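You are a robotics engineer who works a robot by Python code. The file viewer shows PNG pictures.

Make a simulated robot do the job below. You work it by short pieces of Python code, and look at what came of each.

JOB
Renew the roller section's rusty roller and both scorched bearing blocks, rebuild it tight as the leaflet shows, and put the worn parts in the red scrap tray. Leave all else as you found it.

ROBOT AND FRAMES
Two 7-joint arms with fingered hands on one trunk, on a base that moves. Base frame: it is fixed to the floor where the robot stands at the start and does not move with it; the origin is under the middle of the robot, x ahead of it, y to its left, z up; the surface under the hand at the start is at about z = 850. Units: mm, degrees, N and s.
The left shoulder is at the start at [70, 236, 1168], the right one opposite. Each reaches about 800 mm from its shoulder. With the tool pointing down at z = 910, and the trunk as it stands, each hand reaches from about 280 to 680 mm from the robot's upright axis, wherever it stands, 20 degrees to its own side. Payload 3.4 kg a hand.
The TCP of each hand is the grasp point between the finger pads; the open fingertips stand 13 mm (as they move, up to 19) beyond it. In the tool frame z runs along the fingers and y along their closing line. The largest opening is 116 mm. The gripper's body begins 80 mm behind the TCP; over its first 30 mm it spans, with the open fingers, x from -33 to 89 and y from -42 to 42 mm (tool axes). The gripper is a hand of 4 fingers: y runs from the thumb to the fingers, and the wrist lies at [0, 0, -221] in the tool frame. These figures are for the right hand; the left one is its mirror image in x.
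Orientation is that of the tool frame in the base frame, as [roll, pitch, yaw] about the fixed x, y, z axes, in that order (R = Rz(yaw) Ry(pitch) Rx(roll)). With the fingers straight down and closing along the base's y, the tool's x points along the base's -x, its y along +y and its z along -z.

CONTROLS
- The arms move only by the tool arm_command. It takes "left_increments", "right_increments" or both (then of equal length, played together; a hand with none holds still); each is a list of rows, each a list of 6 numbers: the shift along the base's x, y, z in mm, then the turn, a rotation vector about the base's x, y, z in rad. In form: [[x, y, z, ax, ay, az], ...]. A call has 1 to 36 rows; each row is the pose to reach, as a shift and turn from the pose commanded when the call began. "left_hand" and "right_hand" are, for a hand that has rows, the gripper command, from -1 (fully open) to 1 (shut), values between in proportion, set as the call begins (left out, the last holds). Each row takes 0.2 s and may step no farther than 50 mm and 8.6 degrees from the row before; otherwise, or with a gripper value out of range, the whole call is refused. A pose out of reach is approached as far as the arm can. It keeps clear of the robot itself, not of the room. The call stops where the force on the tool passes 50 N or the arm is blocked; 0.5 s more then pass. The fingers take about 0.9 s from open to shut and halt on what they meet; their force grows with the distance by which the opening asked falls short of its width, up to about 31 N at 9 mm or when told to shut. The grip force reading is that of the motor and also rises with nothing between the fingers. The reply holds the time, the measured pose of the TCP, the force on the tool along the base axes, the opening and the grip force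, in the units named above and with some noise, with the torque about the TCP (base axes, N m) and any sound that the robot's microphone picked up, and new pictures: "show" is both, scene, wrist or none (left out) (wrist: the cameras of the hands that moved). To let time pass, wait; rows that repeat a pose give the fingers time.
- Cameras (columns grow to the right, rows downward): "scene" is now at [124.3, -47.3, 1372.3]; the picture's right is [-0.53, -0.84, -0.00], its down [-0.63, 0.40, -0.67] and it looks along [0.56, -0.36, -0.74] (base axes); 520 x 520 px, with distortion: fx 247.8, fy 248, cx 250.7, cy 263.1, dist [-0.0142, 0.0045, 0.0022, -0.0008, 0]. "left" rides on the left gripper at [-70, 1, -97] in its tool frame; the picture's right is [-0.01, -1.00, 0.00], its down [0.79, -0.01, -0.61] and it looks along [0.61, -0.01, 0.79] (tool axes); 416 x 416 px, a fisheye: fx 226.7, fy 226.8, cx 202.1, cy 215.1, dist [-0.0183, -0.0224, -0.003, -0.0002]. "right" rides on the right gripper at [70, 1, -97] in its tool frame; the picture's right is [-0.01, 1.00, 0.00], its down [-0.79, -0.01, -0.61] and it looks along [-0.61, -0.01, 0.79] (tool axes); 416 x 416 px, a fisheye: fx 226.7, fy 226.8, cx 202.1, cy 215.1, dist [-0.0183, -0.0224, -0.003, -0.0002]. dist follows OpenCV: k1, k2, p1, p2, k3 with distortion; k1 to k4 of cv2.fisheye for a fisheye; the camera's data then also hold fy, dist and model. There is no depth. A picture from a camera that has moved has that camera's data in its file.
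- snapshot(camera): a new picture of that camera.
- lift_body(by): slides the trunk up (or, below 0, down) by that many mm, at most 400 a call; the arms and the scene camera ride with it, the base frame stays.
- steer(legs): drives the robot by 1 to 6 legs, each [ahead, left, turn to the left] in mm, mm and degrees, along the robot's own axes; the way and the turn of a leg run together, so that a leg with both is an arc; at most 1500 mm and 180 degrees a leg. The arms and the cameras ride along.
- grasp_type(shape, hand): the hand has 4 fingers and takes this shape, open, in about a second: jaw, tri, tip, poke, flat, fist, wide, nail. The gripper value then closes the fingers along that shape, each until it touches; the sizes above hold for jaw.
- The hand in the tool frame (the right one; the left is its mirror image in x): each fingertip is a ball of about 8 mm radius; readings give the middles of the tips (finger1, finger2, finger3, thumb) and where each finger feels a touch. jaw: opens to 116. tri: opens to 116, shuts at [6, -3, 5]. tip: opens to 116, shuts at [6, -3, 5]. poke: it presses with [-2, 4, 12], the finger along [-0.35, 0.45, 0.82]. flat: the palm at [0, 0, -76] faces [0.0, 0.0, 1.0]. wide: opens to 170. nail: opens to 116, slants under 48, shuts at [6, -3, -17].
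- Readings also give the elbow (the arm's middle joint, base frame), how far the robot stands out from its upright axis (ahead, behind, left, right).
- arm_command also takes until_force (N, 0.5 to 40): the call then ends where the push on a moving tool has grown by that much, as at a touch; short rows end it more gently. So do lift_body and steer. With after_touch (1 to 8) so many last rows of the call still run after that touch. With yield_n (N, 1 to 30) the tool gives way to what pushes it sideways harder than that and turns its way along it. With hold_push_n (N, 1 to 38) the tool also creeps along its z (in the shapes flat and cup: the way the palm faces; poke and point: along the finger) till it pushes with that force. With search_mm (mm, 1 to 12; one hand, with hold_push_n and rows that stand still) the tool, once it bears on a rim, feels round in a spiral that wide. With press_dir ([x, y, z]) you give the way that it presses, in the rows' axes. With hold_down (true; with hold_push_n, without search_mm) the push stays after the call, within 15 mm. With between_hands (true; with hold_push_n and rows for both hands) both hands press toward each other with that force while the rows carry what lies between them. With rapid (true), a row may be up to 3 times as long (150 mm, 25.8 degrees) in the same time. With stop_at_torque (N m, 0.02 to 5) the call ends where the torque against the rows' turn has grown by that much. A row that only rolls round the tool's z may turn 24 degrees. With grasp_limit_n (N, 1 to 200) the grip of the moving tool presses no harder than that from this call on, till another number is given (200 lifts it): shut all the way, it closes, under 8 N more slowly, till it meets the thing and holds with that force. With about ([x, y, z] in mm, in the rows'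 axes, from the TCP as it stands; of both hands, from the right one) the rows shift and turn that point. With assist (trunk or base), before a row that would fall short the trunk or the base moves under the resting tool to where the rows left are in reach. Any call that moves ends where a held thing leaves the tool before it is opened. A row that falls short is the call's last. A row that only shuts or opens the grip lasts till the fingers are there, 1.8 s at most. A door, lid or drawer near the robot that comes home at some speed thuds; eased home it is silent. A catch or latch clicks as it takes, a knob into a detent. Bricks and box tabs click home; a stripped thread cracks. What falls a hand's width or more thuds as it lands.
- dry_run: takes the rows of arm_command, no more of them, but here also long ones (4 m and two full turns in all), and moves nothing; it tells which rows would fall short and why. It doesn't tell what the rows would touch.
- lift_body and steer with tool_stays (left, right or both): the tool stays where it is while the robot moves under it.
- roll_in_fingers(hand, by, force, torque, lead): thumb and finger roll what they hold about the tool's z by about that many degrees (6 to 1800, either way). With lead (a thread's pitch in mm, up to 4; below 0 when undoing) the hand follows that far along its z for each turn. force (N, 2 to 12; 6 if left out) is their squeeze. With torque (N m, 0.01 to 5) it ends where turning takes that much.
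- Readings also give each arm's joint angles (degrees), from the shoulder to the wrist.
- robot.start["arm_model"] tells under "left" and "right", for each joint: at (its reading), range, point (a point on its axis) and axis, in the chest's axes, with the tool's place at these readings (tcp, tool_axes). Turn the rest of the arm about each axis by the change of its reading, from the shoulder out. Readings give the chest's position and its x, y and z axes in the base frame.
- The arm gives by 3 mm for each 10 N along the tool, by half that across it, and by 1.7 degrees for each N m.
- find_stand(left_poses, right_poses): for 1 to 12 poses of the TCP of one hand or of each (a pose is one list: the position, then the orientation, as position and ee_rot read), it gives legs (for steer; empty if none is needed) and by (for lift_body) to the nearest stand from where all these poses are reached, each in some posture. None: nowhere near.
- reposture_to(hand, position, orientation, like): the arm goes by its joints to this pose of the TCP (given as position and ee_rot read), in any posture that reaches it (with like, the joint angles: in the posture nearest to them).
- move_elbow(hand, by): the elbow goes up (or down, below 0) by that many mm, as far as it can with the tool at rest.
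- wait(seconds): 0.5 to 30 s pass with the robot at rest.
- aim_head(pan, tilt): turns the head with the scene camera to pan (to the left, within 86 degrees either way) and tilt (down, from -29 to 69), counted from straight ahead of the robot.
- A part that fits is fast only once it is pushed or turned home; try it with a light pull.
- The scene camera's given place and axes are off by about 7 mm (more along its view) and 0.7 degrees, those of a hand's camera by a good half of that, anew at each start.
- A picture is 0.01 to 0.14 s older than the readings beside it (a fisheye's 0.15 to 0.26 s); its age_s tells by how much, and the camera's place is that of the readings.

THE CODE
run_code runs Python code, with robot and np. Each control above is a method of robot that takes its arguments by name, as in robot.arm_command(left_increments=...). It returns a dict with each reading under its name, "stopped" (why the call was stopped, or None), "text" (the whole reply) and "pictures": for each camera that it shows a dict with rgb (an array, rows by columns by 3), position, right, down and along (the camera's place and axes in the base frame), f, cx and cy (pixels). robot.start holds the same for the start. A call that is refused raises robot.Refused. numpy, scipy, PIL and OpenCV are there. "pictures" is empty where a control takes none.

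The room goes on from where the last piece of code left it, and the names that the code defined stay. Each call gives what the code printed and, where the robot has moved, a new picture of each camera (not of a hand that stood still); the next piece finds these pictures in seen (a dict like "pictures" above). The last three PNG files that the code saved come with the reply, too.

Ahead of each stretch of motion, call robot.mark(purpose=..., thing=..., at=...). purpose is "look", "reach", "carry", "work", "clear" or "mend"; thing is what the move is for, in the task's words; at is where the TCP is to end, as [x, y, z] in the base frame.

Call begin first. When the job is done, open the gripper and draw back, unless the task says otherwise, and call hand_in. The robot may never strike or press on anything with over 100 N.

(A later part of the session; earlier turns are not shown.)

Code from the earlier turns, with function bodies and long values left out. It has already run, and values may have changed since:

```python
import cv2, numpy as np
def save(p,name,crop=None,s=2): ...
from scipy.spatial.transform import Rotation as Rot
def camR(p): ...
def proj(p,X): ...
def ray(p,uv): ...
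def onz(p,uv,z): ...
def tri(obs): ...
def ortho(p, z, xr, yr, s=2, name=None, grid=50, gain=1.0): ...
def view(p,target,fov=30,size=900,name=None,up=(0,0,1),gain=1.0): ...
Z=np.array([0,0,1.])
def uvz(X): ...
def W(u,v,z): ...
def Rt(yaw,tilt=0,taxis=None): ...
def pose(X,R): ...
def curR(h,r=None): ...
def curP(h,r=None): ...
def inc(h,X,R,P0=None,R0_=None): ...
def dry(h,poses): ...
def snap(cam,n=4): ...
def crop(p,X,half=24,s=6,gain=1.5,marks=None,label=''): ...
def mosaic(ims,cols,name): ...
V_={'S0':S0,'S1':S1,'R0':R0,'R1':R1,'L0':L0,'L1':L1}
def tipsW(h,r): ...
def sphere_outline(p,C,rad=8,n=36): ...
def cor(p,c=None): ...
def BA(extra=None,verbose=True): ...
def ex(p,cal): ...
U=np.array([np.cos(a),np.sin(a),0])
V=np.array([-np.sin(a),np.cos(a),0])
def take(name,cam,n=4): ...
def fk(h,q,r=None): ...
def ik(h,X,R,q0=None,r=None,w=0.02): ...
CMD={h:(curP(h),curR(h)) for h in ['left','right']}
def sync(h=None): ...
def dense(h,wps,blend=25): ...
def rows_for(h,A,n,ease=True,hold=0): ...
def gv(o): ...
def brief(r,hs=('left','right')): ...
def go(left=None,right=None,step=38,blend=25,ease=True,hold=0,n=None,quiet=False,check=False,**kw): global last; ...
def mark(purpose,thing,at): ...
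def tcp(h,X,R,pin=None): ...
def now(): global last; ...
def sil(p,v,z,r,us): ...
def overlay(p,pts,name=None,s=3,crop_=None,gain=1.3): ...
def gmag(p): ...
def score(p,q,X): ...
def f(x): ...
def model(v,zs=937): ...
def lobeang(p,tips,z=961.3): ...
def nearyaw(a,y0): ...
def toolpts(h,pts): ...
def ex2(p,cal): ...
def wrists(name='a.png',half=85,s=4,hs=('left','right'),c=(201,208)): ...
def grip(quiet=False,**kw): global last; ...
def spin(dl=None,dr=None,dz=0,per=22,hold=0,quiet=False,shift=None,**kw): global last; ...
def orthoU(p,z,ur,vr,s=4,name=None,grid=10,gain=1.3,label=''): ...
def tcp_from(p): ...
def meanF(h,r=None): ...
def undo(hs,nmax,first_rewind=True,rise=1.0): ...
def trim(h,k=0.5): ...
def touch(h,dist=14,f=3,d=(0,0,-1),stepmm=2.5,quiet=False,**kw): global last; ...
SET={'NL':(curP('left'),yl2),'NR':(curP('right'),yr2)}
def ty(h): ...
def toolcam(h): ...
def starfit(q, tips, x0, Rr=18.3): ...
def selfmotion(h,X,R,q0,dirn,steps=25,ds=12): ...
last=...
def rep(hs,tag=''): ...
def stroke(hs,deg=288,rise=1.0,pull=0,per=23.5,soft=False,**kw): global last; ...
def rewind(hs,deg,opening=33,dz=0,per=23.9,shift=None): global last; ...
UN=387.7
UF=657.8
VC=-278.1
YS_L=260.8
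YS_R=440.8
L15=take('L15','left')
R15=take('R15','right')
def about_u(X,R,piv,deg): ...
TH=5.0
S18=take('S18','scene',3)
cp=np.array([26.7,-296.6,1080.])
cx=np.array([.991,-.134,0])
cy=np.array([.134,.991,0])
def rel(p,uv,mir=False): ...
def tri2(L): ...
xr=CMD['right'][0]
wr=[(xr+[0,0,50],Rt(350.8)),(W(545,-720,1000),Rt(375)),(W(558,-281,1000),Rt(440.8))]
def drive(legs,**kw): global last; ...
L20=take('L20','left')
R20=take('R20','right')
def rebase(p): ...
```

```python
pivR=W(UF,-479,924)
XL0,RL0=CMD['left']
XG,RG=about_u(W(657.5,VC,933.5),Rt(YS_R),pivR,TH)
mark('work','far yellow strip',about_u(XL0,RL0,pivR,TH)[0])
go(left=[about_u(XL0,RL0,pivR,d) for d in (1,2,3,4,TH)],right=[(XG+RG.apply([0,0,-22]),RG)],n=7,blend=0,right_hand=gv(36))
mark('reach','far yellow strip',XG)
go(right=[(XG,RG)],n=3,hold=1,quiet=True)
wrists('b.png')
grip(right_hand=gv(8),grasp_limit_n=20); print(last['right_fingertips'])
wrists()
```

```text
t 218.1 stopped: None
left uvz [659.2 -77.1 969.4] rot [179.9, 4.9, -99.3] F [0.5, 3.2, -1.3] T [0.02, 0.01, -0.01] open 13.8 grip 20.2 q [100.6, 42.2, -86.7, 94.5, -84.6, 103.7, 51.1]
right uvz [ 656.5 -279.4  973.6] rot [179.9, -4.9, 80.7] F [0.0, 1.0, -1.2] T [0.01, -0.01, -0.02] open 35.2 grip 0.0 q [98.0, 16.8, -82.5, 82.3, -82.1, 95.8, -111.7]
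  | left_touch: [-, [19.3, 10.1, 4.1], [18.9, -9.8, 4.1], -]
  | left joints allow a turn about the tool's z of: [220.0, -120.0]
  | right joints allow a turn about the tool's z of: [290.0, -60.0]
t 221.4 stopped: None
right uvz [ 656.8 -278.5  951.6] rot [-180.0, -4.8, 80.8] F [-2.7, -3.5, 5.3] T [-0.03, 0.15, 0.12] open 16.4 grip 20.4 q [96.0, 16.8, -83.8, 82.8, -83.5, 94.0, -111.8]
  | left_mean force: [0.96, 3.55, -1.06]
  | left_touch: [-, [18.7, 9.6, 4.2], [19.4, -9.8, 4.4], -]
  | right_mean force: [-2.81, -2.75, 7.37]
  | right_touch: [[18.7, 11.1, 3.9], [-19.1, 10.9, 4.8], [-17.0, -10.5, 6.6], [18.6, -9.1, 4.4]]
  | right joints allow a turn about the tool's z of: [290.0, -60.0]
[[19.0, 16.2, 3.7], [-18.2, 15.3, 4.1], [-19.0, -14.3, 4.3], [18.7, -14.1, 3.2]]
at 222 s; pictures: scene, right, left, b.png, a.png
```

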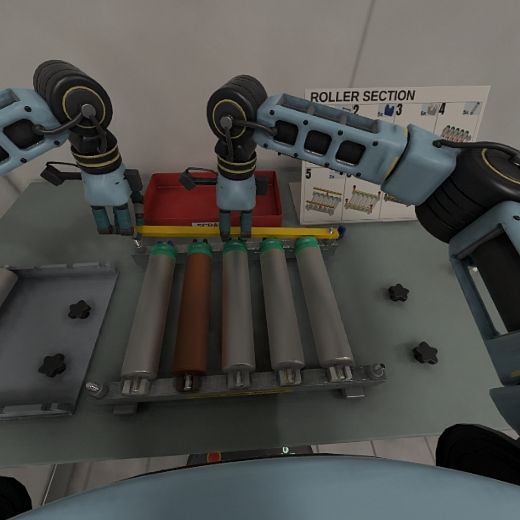

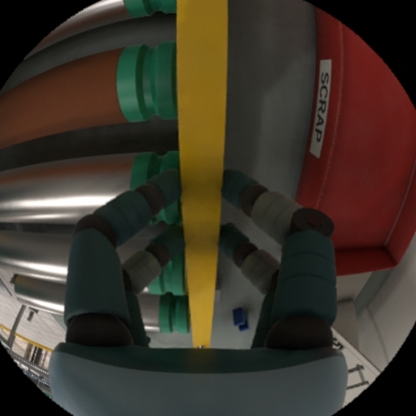

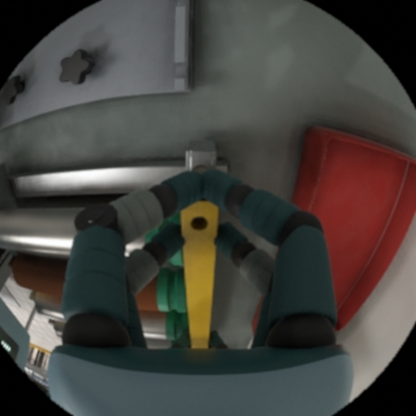

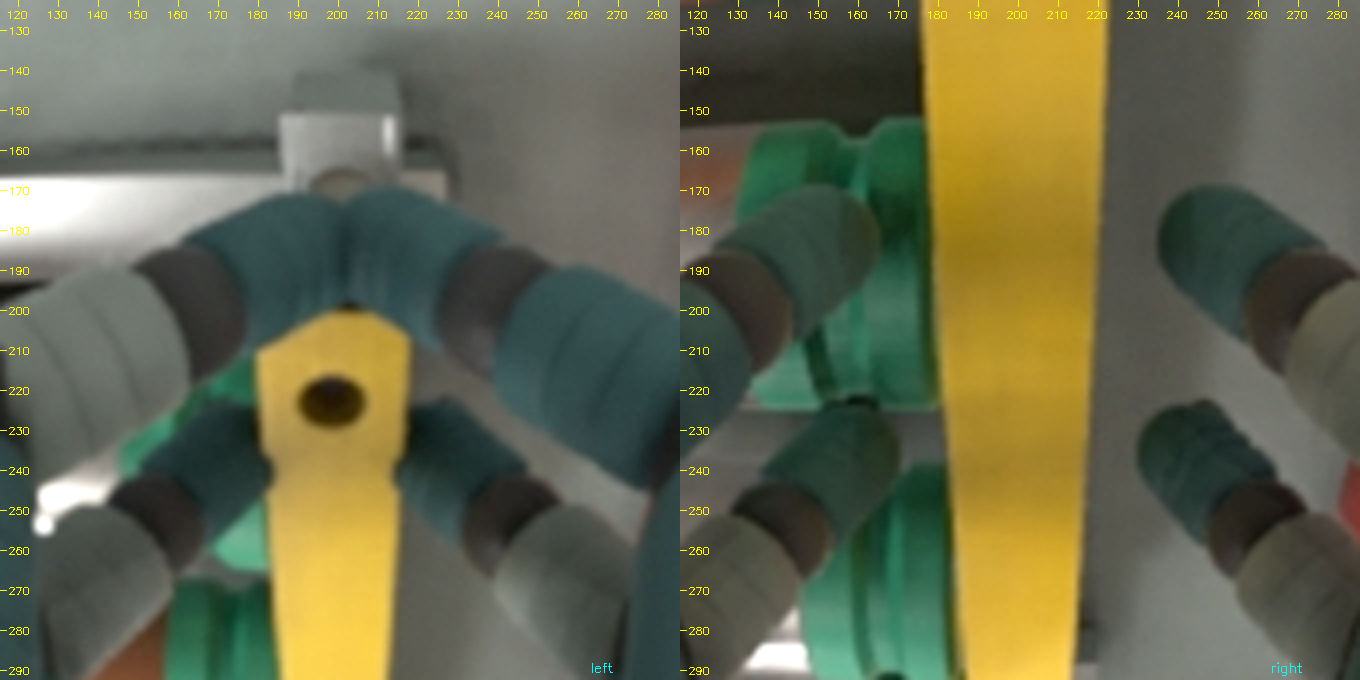

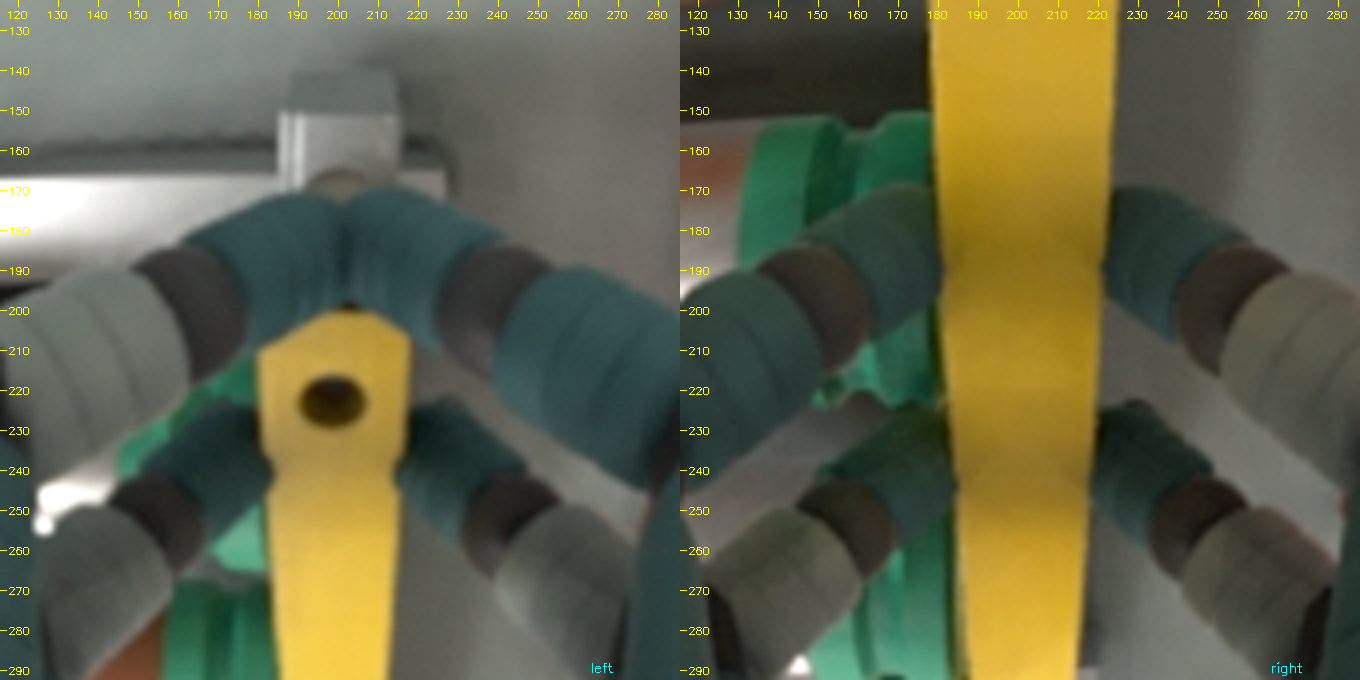

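```python
mark('clear','far yellow strip',W(UF,-30,1010))
xl,Rl=CMD['left']
go(left=[(xl,Rl)],n=2,left_hand=gv(44),quiet=True)
pivL=about_u(W(UF,-78.6,929),Rt(0),pivR,TH)[0]
XR0,RR0=CMD['right']
lev=[about_u(XR0,RR0,pivL,-d) for d in (1,2,3,4,TH)]
mark('carry','far yellow strip',W(525,-832,871))
go(left=[(xl+W(0,28,35),Rt(YS_L))],right=lev,n=6,blend=0,hold=1)
LEVF=CMD['right'][0].copy(); print(uvz(LEVF))
S21=take('S21','scene',3);L21=take('L21','left',3);R21=take('R21','right',3)
wr=[(LEVF+W(-10,-12,14),Rt(440.8)),(W(545,-480,990),Rt(425)),(W(525,-740,990),Rt(362)),(W(525,-832,950),Rt(350.8)),(W(525,-832,892),Rt(350.8))]
go(right=wr,check=True)
save(S21,'a.png',(120,215,360,275),5)
```

```text
!! off by 4.3 left
t 224.9 stopped: None
left uvz [ 659.4  -48.4 1004.9] rot [179.7, 0.0, -99.3] F [-0.1, -0.6, 0.9] T [-0.01, 0.0, 0.04] open 43.8 grip 0.1 q [102.4, 47.2, -83.1, 92.2, -80.7, 105.6, 45.3]
right uvz [ 658.4 -278.9  969.5] rot [179.9, 0.0, 80.7] F [-0.2, 0.3, -2.3] T [-0.01, 0.0, 0.01] open 16.3 grip 19.6 q [99.1, 13.0, -84.5, 78.8, -83.0, 98.9, -111.7]
  | right_touch: [[19.1, 11.5, 4.0], [-19.0, 10.3, 3.7], [-18.8, -10.4, 3.7], [19.0, -9.1, 4.4]]
  | left joints allow a turn about the tool's z of: [210.0, -130.0]
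  | right joints allow a turn about the tool's z of: [290.0, -60.0]
[ 657.5 -280.1  968.4]
22 rows: ['every row is in reach']
at 225 s; pictures: scene, right, left, a.png
```

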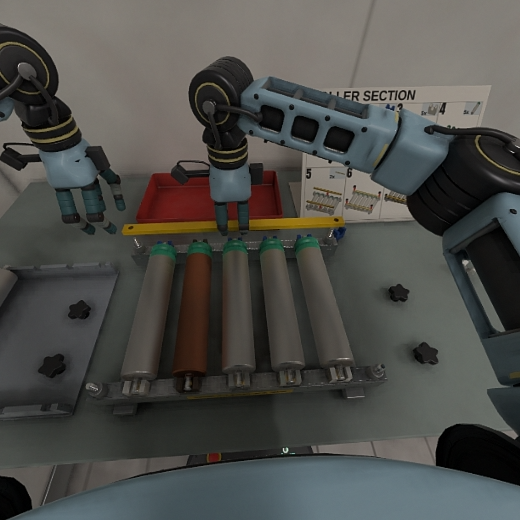

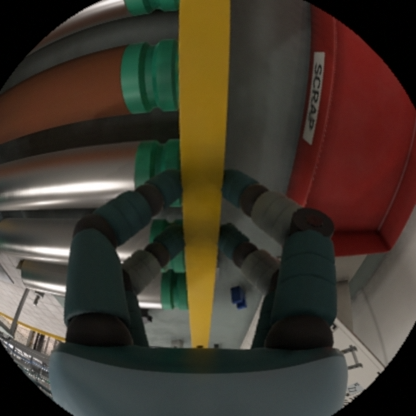

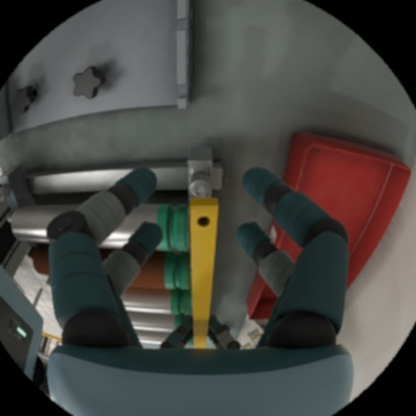

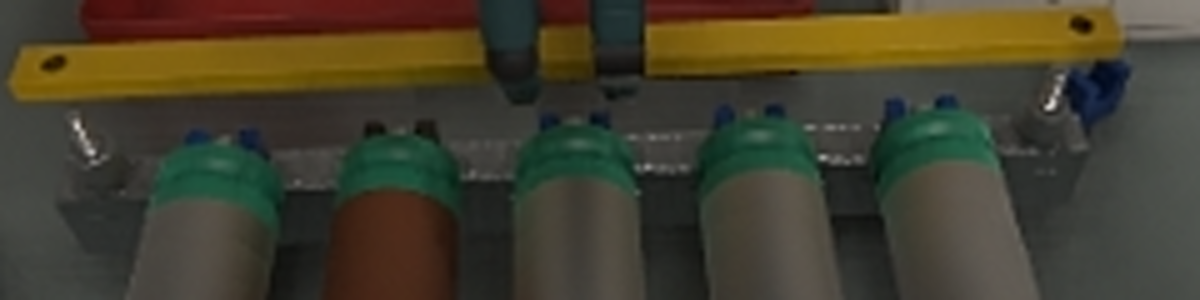

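```python
V2=VC+73.5; UC=523.
wl=[(W(560,-50,1010),Rt(225)),(W(UC,V2,985),Rt(170.8))]
go(left=wl,right=wr,step=37,left_hand=gv(60))
L22=take('L22','left');R22=take('R22','right');S22=take('S22','scene')
mosaic([orthoU(R22,871,(420,660),(-920,-750),3,grid=20,label='R'),orthoU(L22,914.5,(370,610),(-290,-120),3,grid=20,label='L')],2,'a.png')
```

```text
!! off by 4.5 left
t 230.4 stopped: None
left uvz [ 521.1 -207.7  987.7] rot [179.6, 0.4, 170.9] F [0.4, -0.5, 0.1] T [0.02, 0.01, 0.02] open 59.2 grip 0.0 q [100.8, 33.8, -77.7, 118.4, -73.6, 101.8, -4.1]
right uvz [ 524.1 -831.9  891.7] rot [180.0, 0.2, -9.3] F [0.4, 0.4, -1.7] T [0.0, -0.01, -0.03] open 16.3 grip 20.0 q [87.7, 102.7, -83.5, 99.8, -88.8, 94.1, -91.4]
  | right_touch: [[18.4, 10.9, 4.4], [-17.5, 9.9, 4.0], [-18.5, -9.9, 3.9], [19.1, -9.0, 3.9]]
  | left joints allow a turn about the tool's z of: [170.0, -180.0]
  | right joints allow a turn about the tool's z of: [260.0, -80.0]
at 230 s; pictures: scene, right, left, a.png
```

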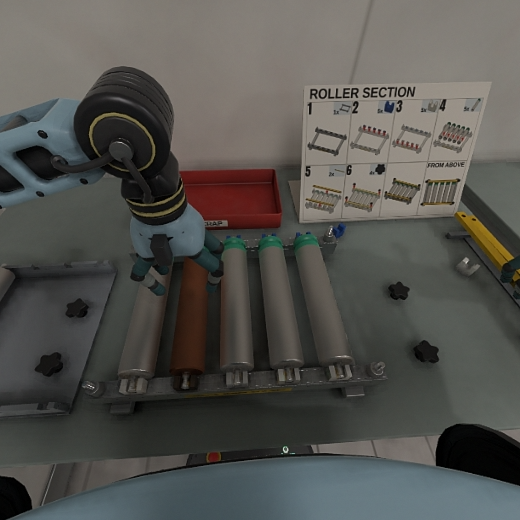

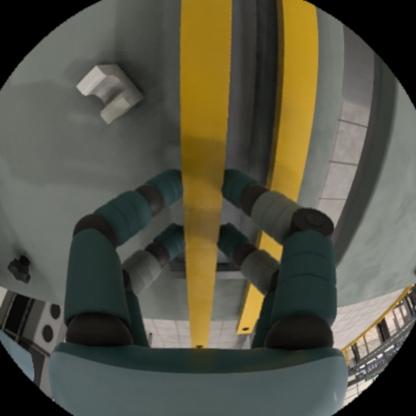

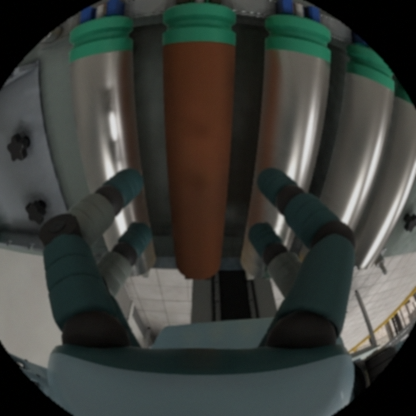

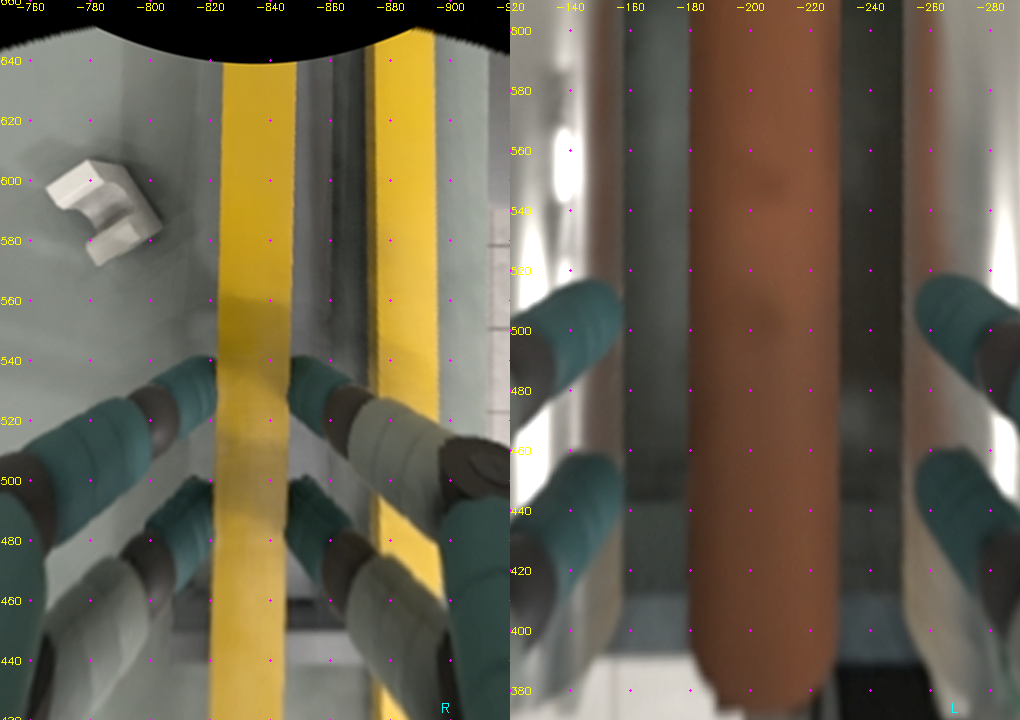

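```python
trim('right',.6)
mark('carry','far yellow strip',W(525,-833,871))
go(right=[(W(525,-832,878),Rt(350.8))],n=2,ease=False,quiet=True)
touch('right',12,3,stepmm=3)
SET['stripF']=(curP('right').copy(),350.8)
mark('clear','far yellow strip',curP('right')+[0,0,60])
go(right=[(CMD['right'][0]-[0,0,.5],CMD['right'][1])],hold=1,right_hand=gv(31))
R23=take('R23','right',2)
ql=toolcam('left'); qr=toolcam('right')
def fingerplane(p,q,xp,name=None,s=5):
    ys=np.arange(-100,100,1/s); zs=np.arange(-80,20,1/s); Yy,Zz=np.meshgrid(ys,zs)
    uv=proj(q,np.c_[np.full(Yy.size,xp),Yy.ravel(),Zz.ravel()]).astype(np.float32)
    im=cv2.remap(p['rgb'],uv[:,0].reshape(Yy.shape),uv[:,1].reshape(Yy.shape),cv2.INTER_CUBIC); im=np.clip(im*1.5,0,255).astype(np.uint8)
    for y_ in range(-100,101,10):
        for z_ in range(-80,21,10): cv2.circle(im,(int((y_+100)*s),int((z_+80)*s)),1,(255,0,255),-1)
        cv2.putText(im,str(y_),(int((y_+100)*s)-10,10),0,.33,(255,255,0),1)
    for z_ in range(-80,21,10): cv2.putText(im,str(z_),(0,int((z_+80)*s)+4),0,.33,(255,255,0),1)
    return im
mosaic([fingerplane(L22,ql,-19),fingerplane(L15,ql,-19)],1,'a.png')
```

```text
t 233.4 stopped: stopped in row 4 (right hand): the force on the tool changed by as much as was asked; the commanded pose now lies on the row's line, as far along as the tool got
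right uvz [ 525.6 -830.4  872.2] rot [180.0, 0.2, -9.3] F [-0.1, 0.0, -0.9] T [0.01, -0.01, 0.0] open 16.3 grip 19.9 q [85.6, 102.7, -85.3, 100.1, -89.0, 90.2, -91.1]
  | right_touch: [[18.8, 10.6, 4.0], [-18.5, 11.0, 3.8], [-19.6, -9.5, 4.1], [18.2, -9.2, 4.0]]
  | right joints allow a turn about the tool's z of: [260.0, -80.0]
  | stopped in row 4 (right hand): the force on the tool changed by as much as was asked; the commanded pose now lies on the row's line, as far along as the tool got
t 234.5 stopped: None
right uvz [ 526.7 -831.3  871.3] rot [180.0, 0.2, -9.3] F [-0.8, -1.0, 1.2] T [-0.01, -0.02, -0.03] open 33.0 grip 0.1 q [85.5, 102.6, -85.5, 99.8, -89.0, 90.0, -91.3]
  | right joints allow a turn about the tool's z of: [260.0, -80.0]
at 235 s; pictures: scene, right, a.png
```

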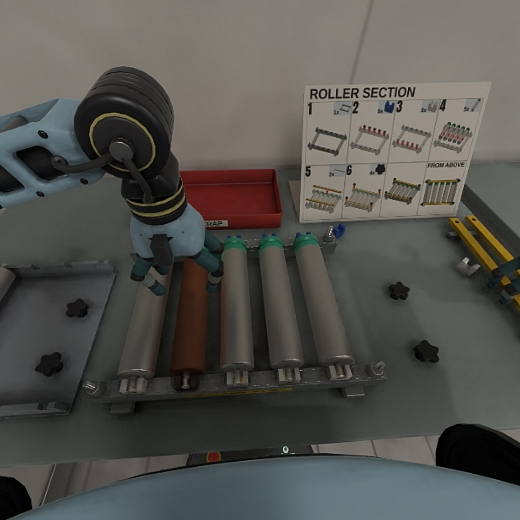

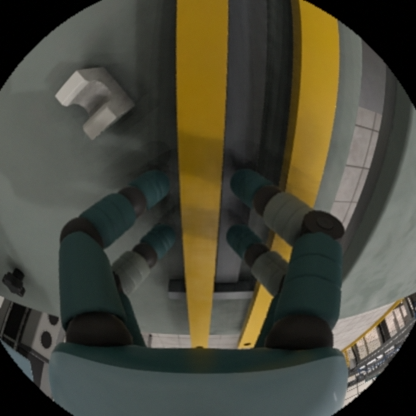

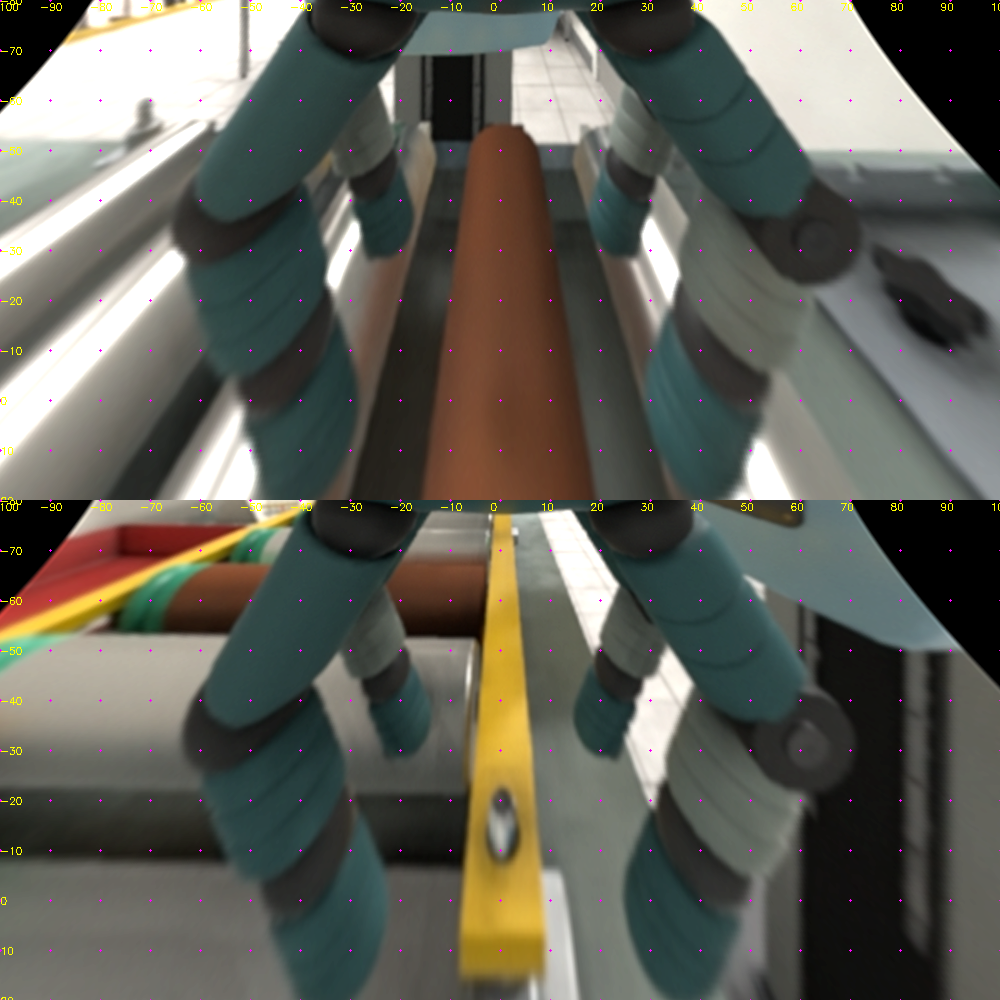

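```python
print(rebase(L22)); CMD['left']=(CMD['left'][0],Rt(170.8)*Rot.from_euler('xyz',[0,0,0]))
xr=CMD['right'][0]
mark('reach','rusty roller',W(UC,-204.8,917))
go(left=[(W(UC,-204.8,965),Rt(170.8)),(W(UC,-204.8,945),Rt(170.8))],right=[(xr+[0,0,70],Rt(350.8)),(W(490,-700,1000),Rt(350.8))],left_hand=gv(55),step=40)
wrists('b.png',hs=['left'])
```

```text
[ 521.1 -207.6  985.6]
t 236.7 stopped: None
left uvz [ 522.  -205.1  947. ] rot [179.5, 0.4, 170.9] F [0.3, -0.6, -0.1] T [-0.03, 0.01, -0.01] open 55.0 grip 0.1 q [97.2, 35.0, -80.7, 121.0, -78.5, 98.7, -4.0]
right uvz [ 487.4 -700.4  998.9] rot [180.0, -0.3, -9.3] F [0.0, -0.4, 0.2] T [0.05, 0.04, -0.02] open 33.3 grip 0.0 q [91.8, 101.2, -64.4, 122.6, -75.0, 112.8, -64.2]
  | left joints allow a turn about the tool's z of: [170.0, -180.0]
  | right joints allow a turn about the tool's z of: [230.0, -100.0]
at 237 s; pictures: scene, right, left, b.png
```

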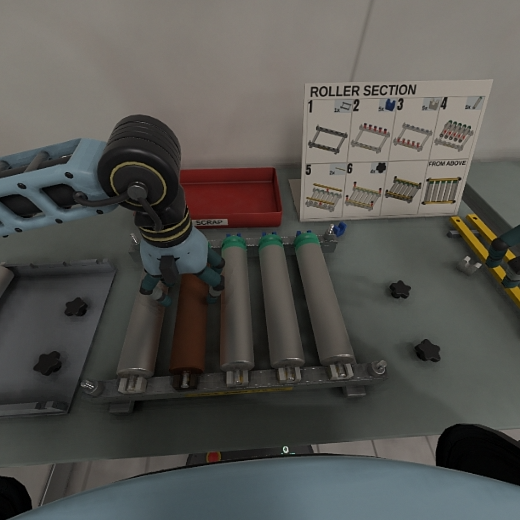

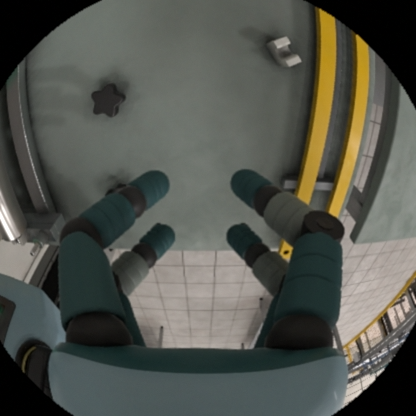

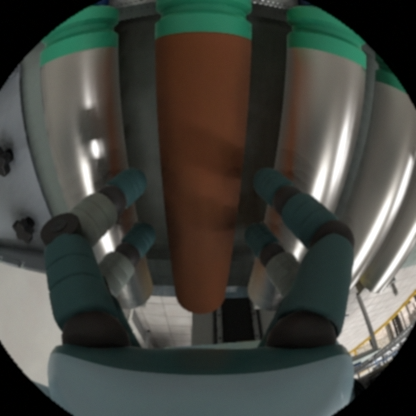

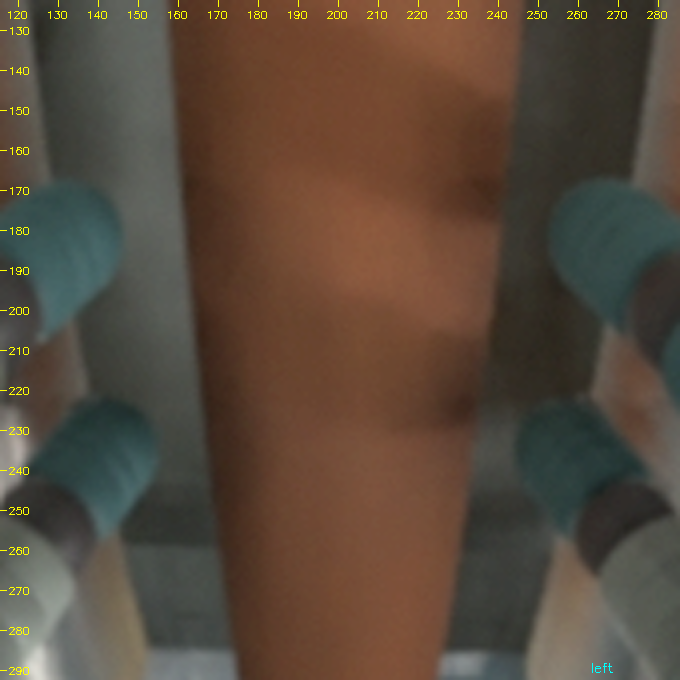

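```python
R24=take('R24','right',3)
mark('reach','rusty roller',W(UC,-205.3,916))
go(left=[(W(UC+.5,-205.3,915.5),Rt(170.8))],n=4,hold=1)
LOLD=take('LOLD','left',3)
grip(left_hand=gv(36),grasp_limit_n=28); print(last['left_fingertips'])
LOLD2=take('LOLD2','left',3); SOLD=take('SOLD','scene',3)
ROLL_SEAT=(CMD['left'][0].copy(),curP('left').copy())
mark('carry','rusty roller',W(850,-222,880))
X0,Rr=CMD['left']
go(left=[(X0+[0,0,20],Rr)],n=4,hold=2)
```

```text
t 237.9 stopped: None
left uvz [ 522.9 -204.8  918. ] rot [179.5, 0.4, 170.9] F [-0.2, 0.1, -0.4] T [-0.01, -0.02, 0.03] open 55.0 grip 0.0 q [94.3, 35.5, -83.4, 122.2, -82.7, 96.2, -4.0]
  | left joints allow a turn about the tool's z of: [160.0, -180.0]
t 239.0 stopped: None
left uvz [ 524.6 -204.7  917.4] rot [179.5, 0.3, 170.9] F [-0.3, -1.6, -0.2] T [0.02, 0.0, 0.01] open 44.0 grip 27.6 q [94.1, 35.6, -83.5, 122.3, -82.9, 96.0, -4.1]
  | left_mean force: [0.0, -0.76, -0.08]
  | left_touch: [[-18.9, 24.8, 4.5], [19.0, 25.6, 4.0], [19.5, -23.9, 4.1], [-19.1, -24.5, 4.5]]
  | right_mean force: [0.14, 0.29, -0.06]
  | left joints allow a turn about the tool's z of: [160.0, -180.0]
[[-19.8, 28.6, 4.3], [19.2, 28.4, 4.6], [19.1, -28.9, 4.3], [-18.9, -28.1, 4.5]]
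t 240.5 stopped: None
left uvz [ 523.9 -205.2  935.7] rot [179.6, 0.3, 170.9] F [-0.6, 0.3, -5.2] T [-0.03, -0.04, -0.02] open 43.9 grip 27.2 q [96.0, 35.0, -81.5, 121.1, -80.1, 98.0, -4.1]
  | left_mean force: [0.23, -0.05, -5.43]
  | left_touch: [[-18.5, 24.9, 3.0], [19.6, 24.7, 3.3], [18.8, -23.9, 4.5], [-19.6, -24.5, 3.3]]
  | right_mean force: [0.24, 0.08, -0.34]
  | left joints allow a turn about the tool's z of: [160.0, -180.0]
at 240 s; pictures: scene, left
```

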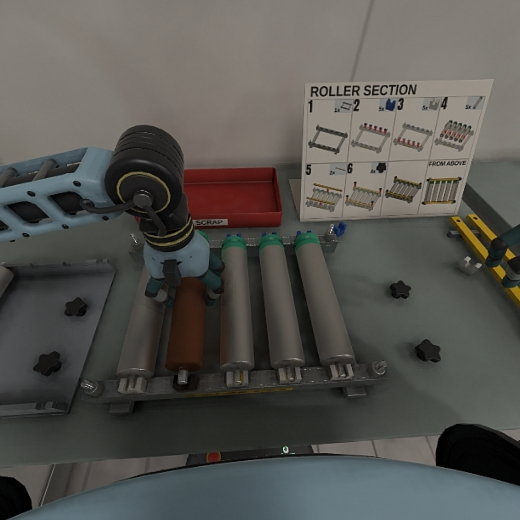

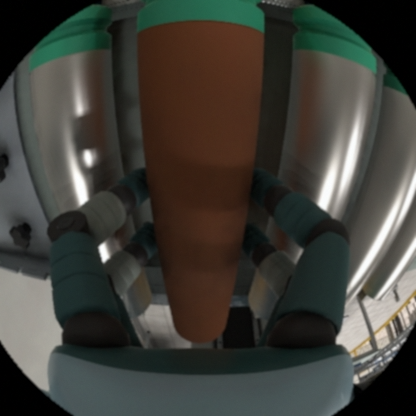

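```python
def Rf(yaw,tilt): return Rot.from_rotvec(-V*np.radians(tilt))*Rt(yaw)   # fingers lean forward (+u)
print(Rf(260.8,21).apply([0,0,1])@U)
wl=[(W(UC+5,-205,985),Rt(170.8)),(W(690,-212,995),Rf(225,9)),(W(835,-221,965),Rf(259.1,20)),(W(843,-222,935),Rf(259.1,21)),(W(843,-222,895),Rf(259.1,21))]
go(left=wl,check=True)
```

```text
0.35836794954530016
18 rows: ['every row is in reach']
at 240 s; pictures: scene
```

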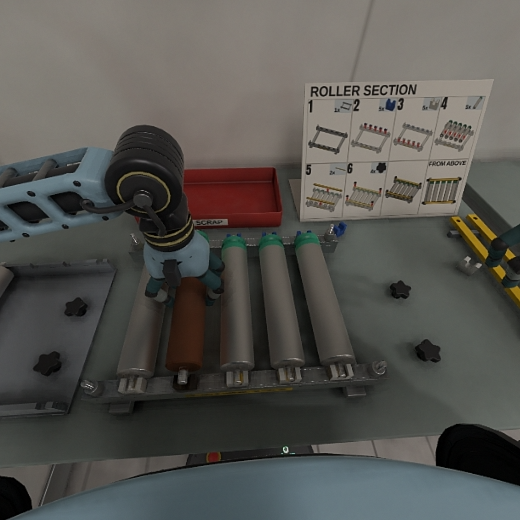

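```python
go(left=wl[:-1],step=34,blend=20)
L25=take('L25','left',3);S25=take('S25','scene',3)
mosaic([orthoU(L25,900,(700,980),(-450,-20),1.6,grid=50,label='L'),orthoU(S25,900,(700,980),(-450,-20),1.6,grid=50,label='S')],2,'a.png')
save(np.clip(S25['rgb']*1.8,0,255).astype(np.uint8),'b.png',(80,355,260,415),7)
save(np.clip(S25['rgb']*1.8,0,255).astype(np.uint8),'c.png',(120,220,260,280),8)
```

```text
t 245.4 stopped: None
left uvz [ 844.  -220.6  937.4] rot [-159.3, 1.3, -100.6] F [-0.2, 0.8, -4.5] T [-0.02, -0.02, 0.03] open 43.9 grip 27.2 q [96.2, 3.5, -88.8, 43.6, -100.5, 79.7, 38.0]
  | left_touch: [[-19.3, 24.3, 4.1], [19.0, 24.9, 3.7], [19.4, -24.3, 3.7], [-18.7, -24.1, 2.7]]
  | left joints allow a turn about the tool's z of: [210.0, -130.0]
at 245 s; pictures: scene, left, a.png, b.png, c.png
```

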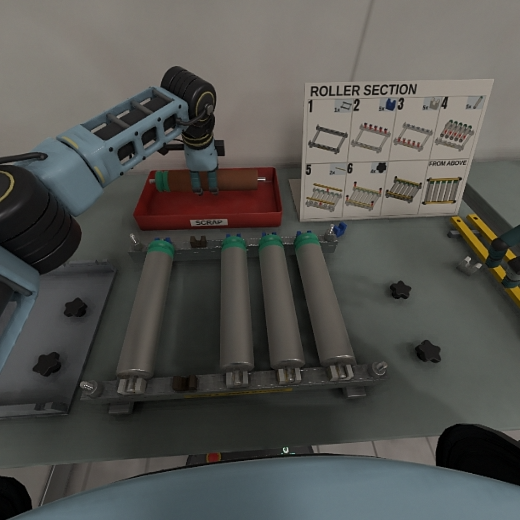

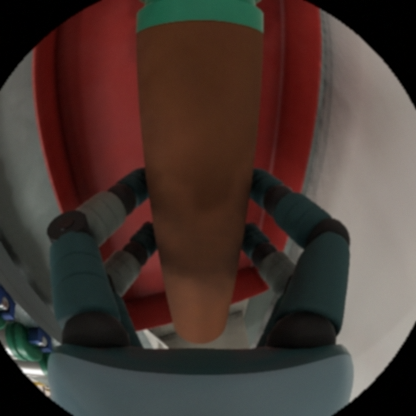

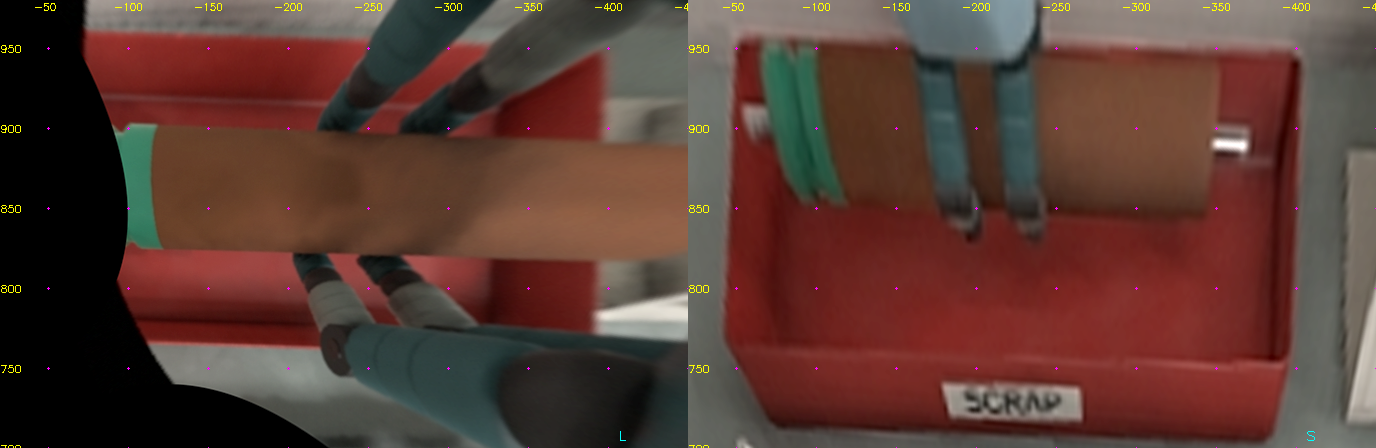

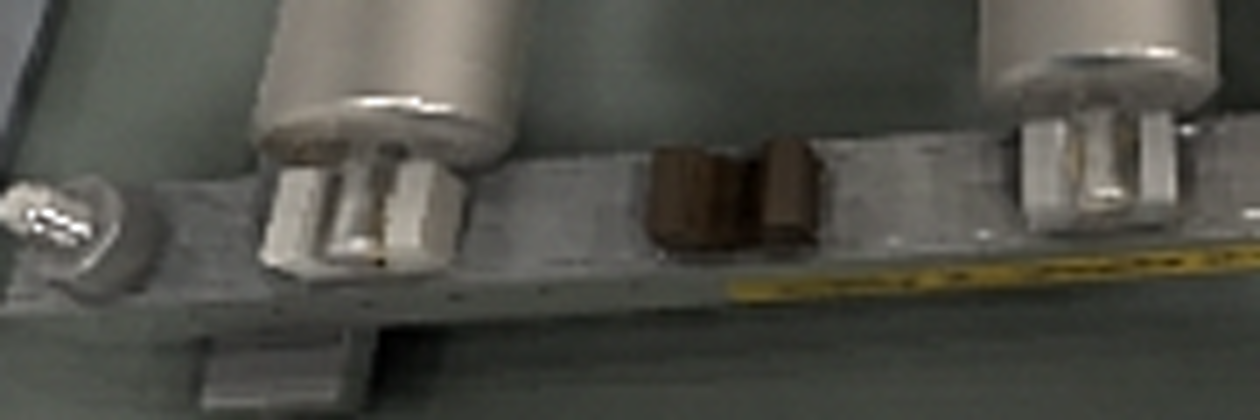

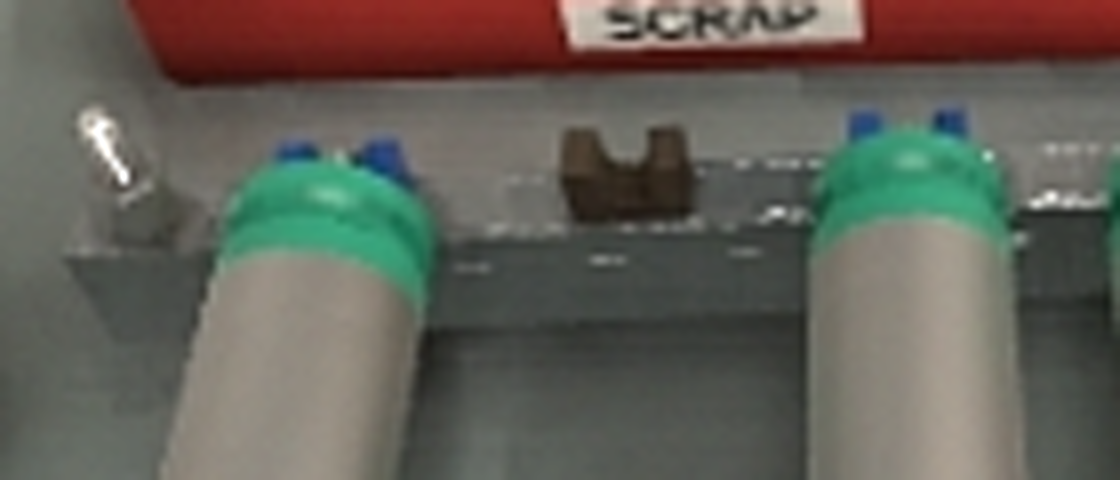

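```python
trim('left',.5)
wl=[(W(844,-222,892),Rf(259.1,21))]
wr=[(W(420,-420,1000),Rt(350.8)),(W(372,-225,990),Rt(350.8)),(W(368.7,V2,962),Rt(350.8))]
go(left=wl,right=wr,check=True)
```

```text
16 rows: ['every row is in reach']
at 245 s; pictures: scene
```

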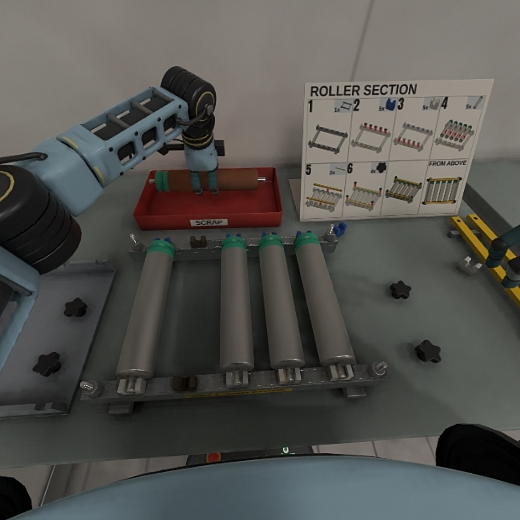

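```python
go(left=wl,right=[(W(430,-440,1000),Rt(350.8))],step=40,right_hand=gv(46))
touch('left',20,4,stepmm=3)
wrists(hs=['left'],half=150,s=3)
```

```text
t 247.8 stopped: None
left uvz [ 841.9 -223.2  892.6] rot [-159.3, 0.6, -100.7] F [-0.7, -0.3, -4.9] T [-0.01, 0.01, -0.02] open 43.9 grip 26.9 q [92.3, 4.2, -90.3, 45.4, -102.0, 75.8, 39.9]
right uvz [ 430.8 -440.4  999.9] rot [180.0, -0.2, -9.3] F [0.5, -0.4, -0.1] T [-0.02, -0.03, -0.01] open 46.3 grip 0.0 q [100.0, 55.8, -63.1, 142.4, -58.2, 106.0, 4.0]
  | left_touch: [[-19.2, 24.9, 3.9], [19.2, 25.0, 4.4], [19.2, -23.8, 3.8], [-19.8, -24.0, 3.7]]
  | left joints allow a turn about the tool's z of: [210.0, -130.0]
  | right joints allow a turn about the tool's z of: [180.0, -180.0]
t 249.9 stopped: stopped in row 7 (left hand): the force on the tool changed by as much as was asked; the commanded pose now lies on the row's line, as far along as the tool got
left uvz [ 842.2 -224.   878.9] rot [-159.4, 0.7, -100.6] F [0.2, -0.6, -4.3] T [-0.01, 0.04, -0.03] open 43.9 grip 26.2 q [90.9, 4.2, -90.8, 45.3, -102.5, 74.4, 40.1]
  | left_touch: [[-18.5, 24.3, 4.5], [18.8, 24.7, 4.2], [19.0, -24.5, 4.4], [-19.7, -24.3, 4.5]]
  | left joints allow a turn about the tool's z of: [210.0, -130.0]
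  | stopped in row 7 (left hand): the force on the tool changed by as much as was asked; the commanded pose now lies on the row's line, as far along as the tool got
at 250 s; pictures: scene, right, left, a.png
```

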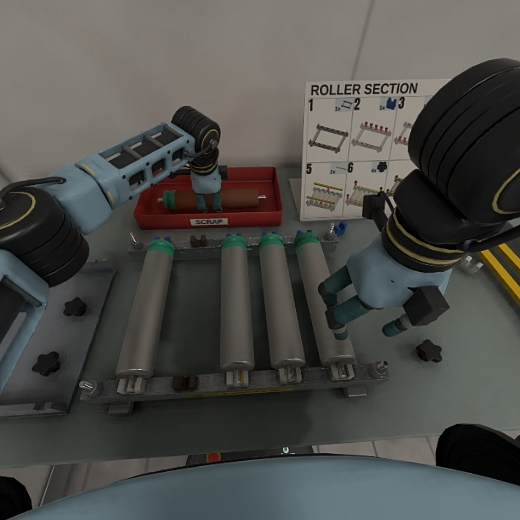

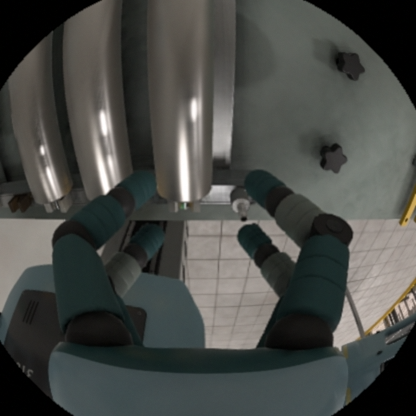

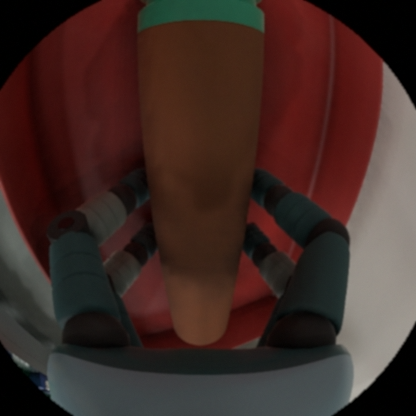

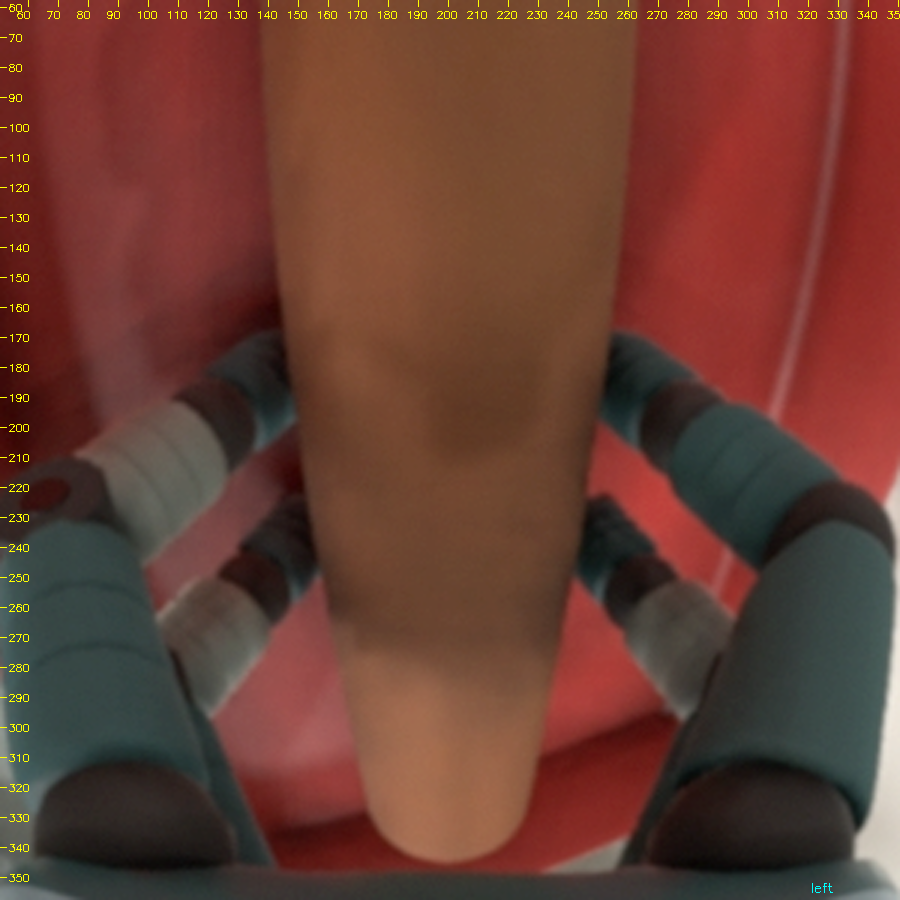

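```python
X0,Rr=CMD['left']
mark('clear','rusty roller',X0+Rr.apply([0,0,-60]))
go(left=[(X0-[0,0,.8],Rr)],hold=1,left_hand=gv(57),quiet=True); print(last.get('left_touch'),last['left_wrist_force'])
mark('reach','scorched bearing blocks',W(UF-19,V2,920))
wl=[(X0+Rr.apply([0,0,-45]),Rr),(W(790,-218,975),Rf(245,15)),(W(670,-207,985),Rf(185,2)),(W(UF-19,V2,958),Rt(170.8))]
wr=[(W(385,-260,990),Rt(350.8)),(W(UN-19,V2,975),Rt(350.8)),(W(UN-19,V2,958),Rt(350.8))]
go(left=wl,right=wr,check=True)
go(left=wl,right=wr,step=38,blend=15)
L26=take('L26','left');R26=take('R26','right');S26=take('S26','scene',3)
mosaic([orthoU(L26,922,(620,700),(-250,-160),7,label='L far'),orthoU(R26,922,(350,430),(-250,-160),7,label='R near')],2,'a.png')
mosaic([crop(p,(201,170),50,7,gain=2.2) for p in (L26,R26)],2,'b.png')
```

```text
[[-14.9, 39.9, 12.8], [22.5, 39.1, 12.7], None, None] [2.8, -1.3, 8.0]
16 rows: ['every row is in reach']
!! off by 4.4 left
t 256.4 stopped: None
left uvz [ 639.7 -201.6  954.9] rot [179.9, 0.0, 170.8] F [-0.4, -0.1, 0.2] T [0.0, -0.01, -0.02] open 56.9 grip 0.0 q [97.1, 26.7, -82.2, 92.4, -83.4, 100.7, -24.7]
right uvz [ 369.2 -204.   957.8] rot [179.8, -0.3, -9.3] F [-0.8, -0.6, -0.6] T [0.02, -0.03, 0.04] open 46.3 grip 0.0 q [108.1, -2.0, -80.2, 117.0, -70.0, 89.8, 31.9]
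  | left joints allow a turn about the tool's z of: [140.0, -200.0]
  | right joints allow a turn about the tool's z of: [130.0, -130.0]
at 256 s; pictures: scene, right, left, a.png, b.png
```

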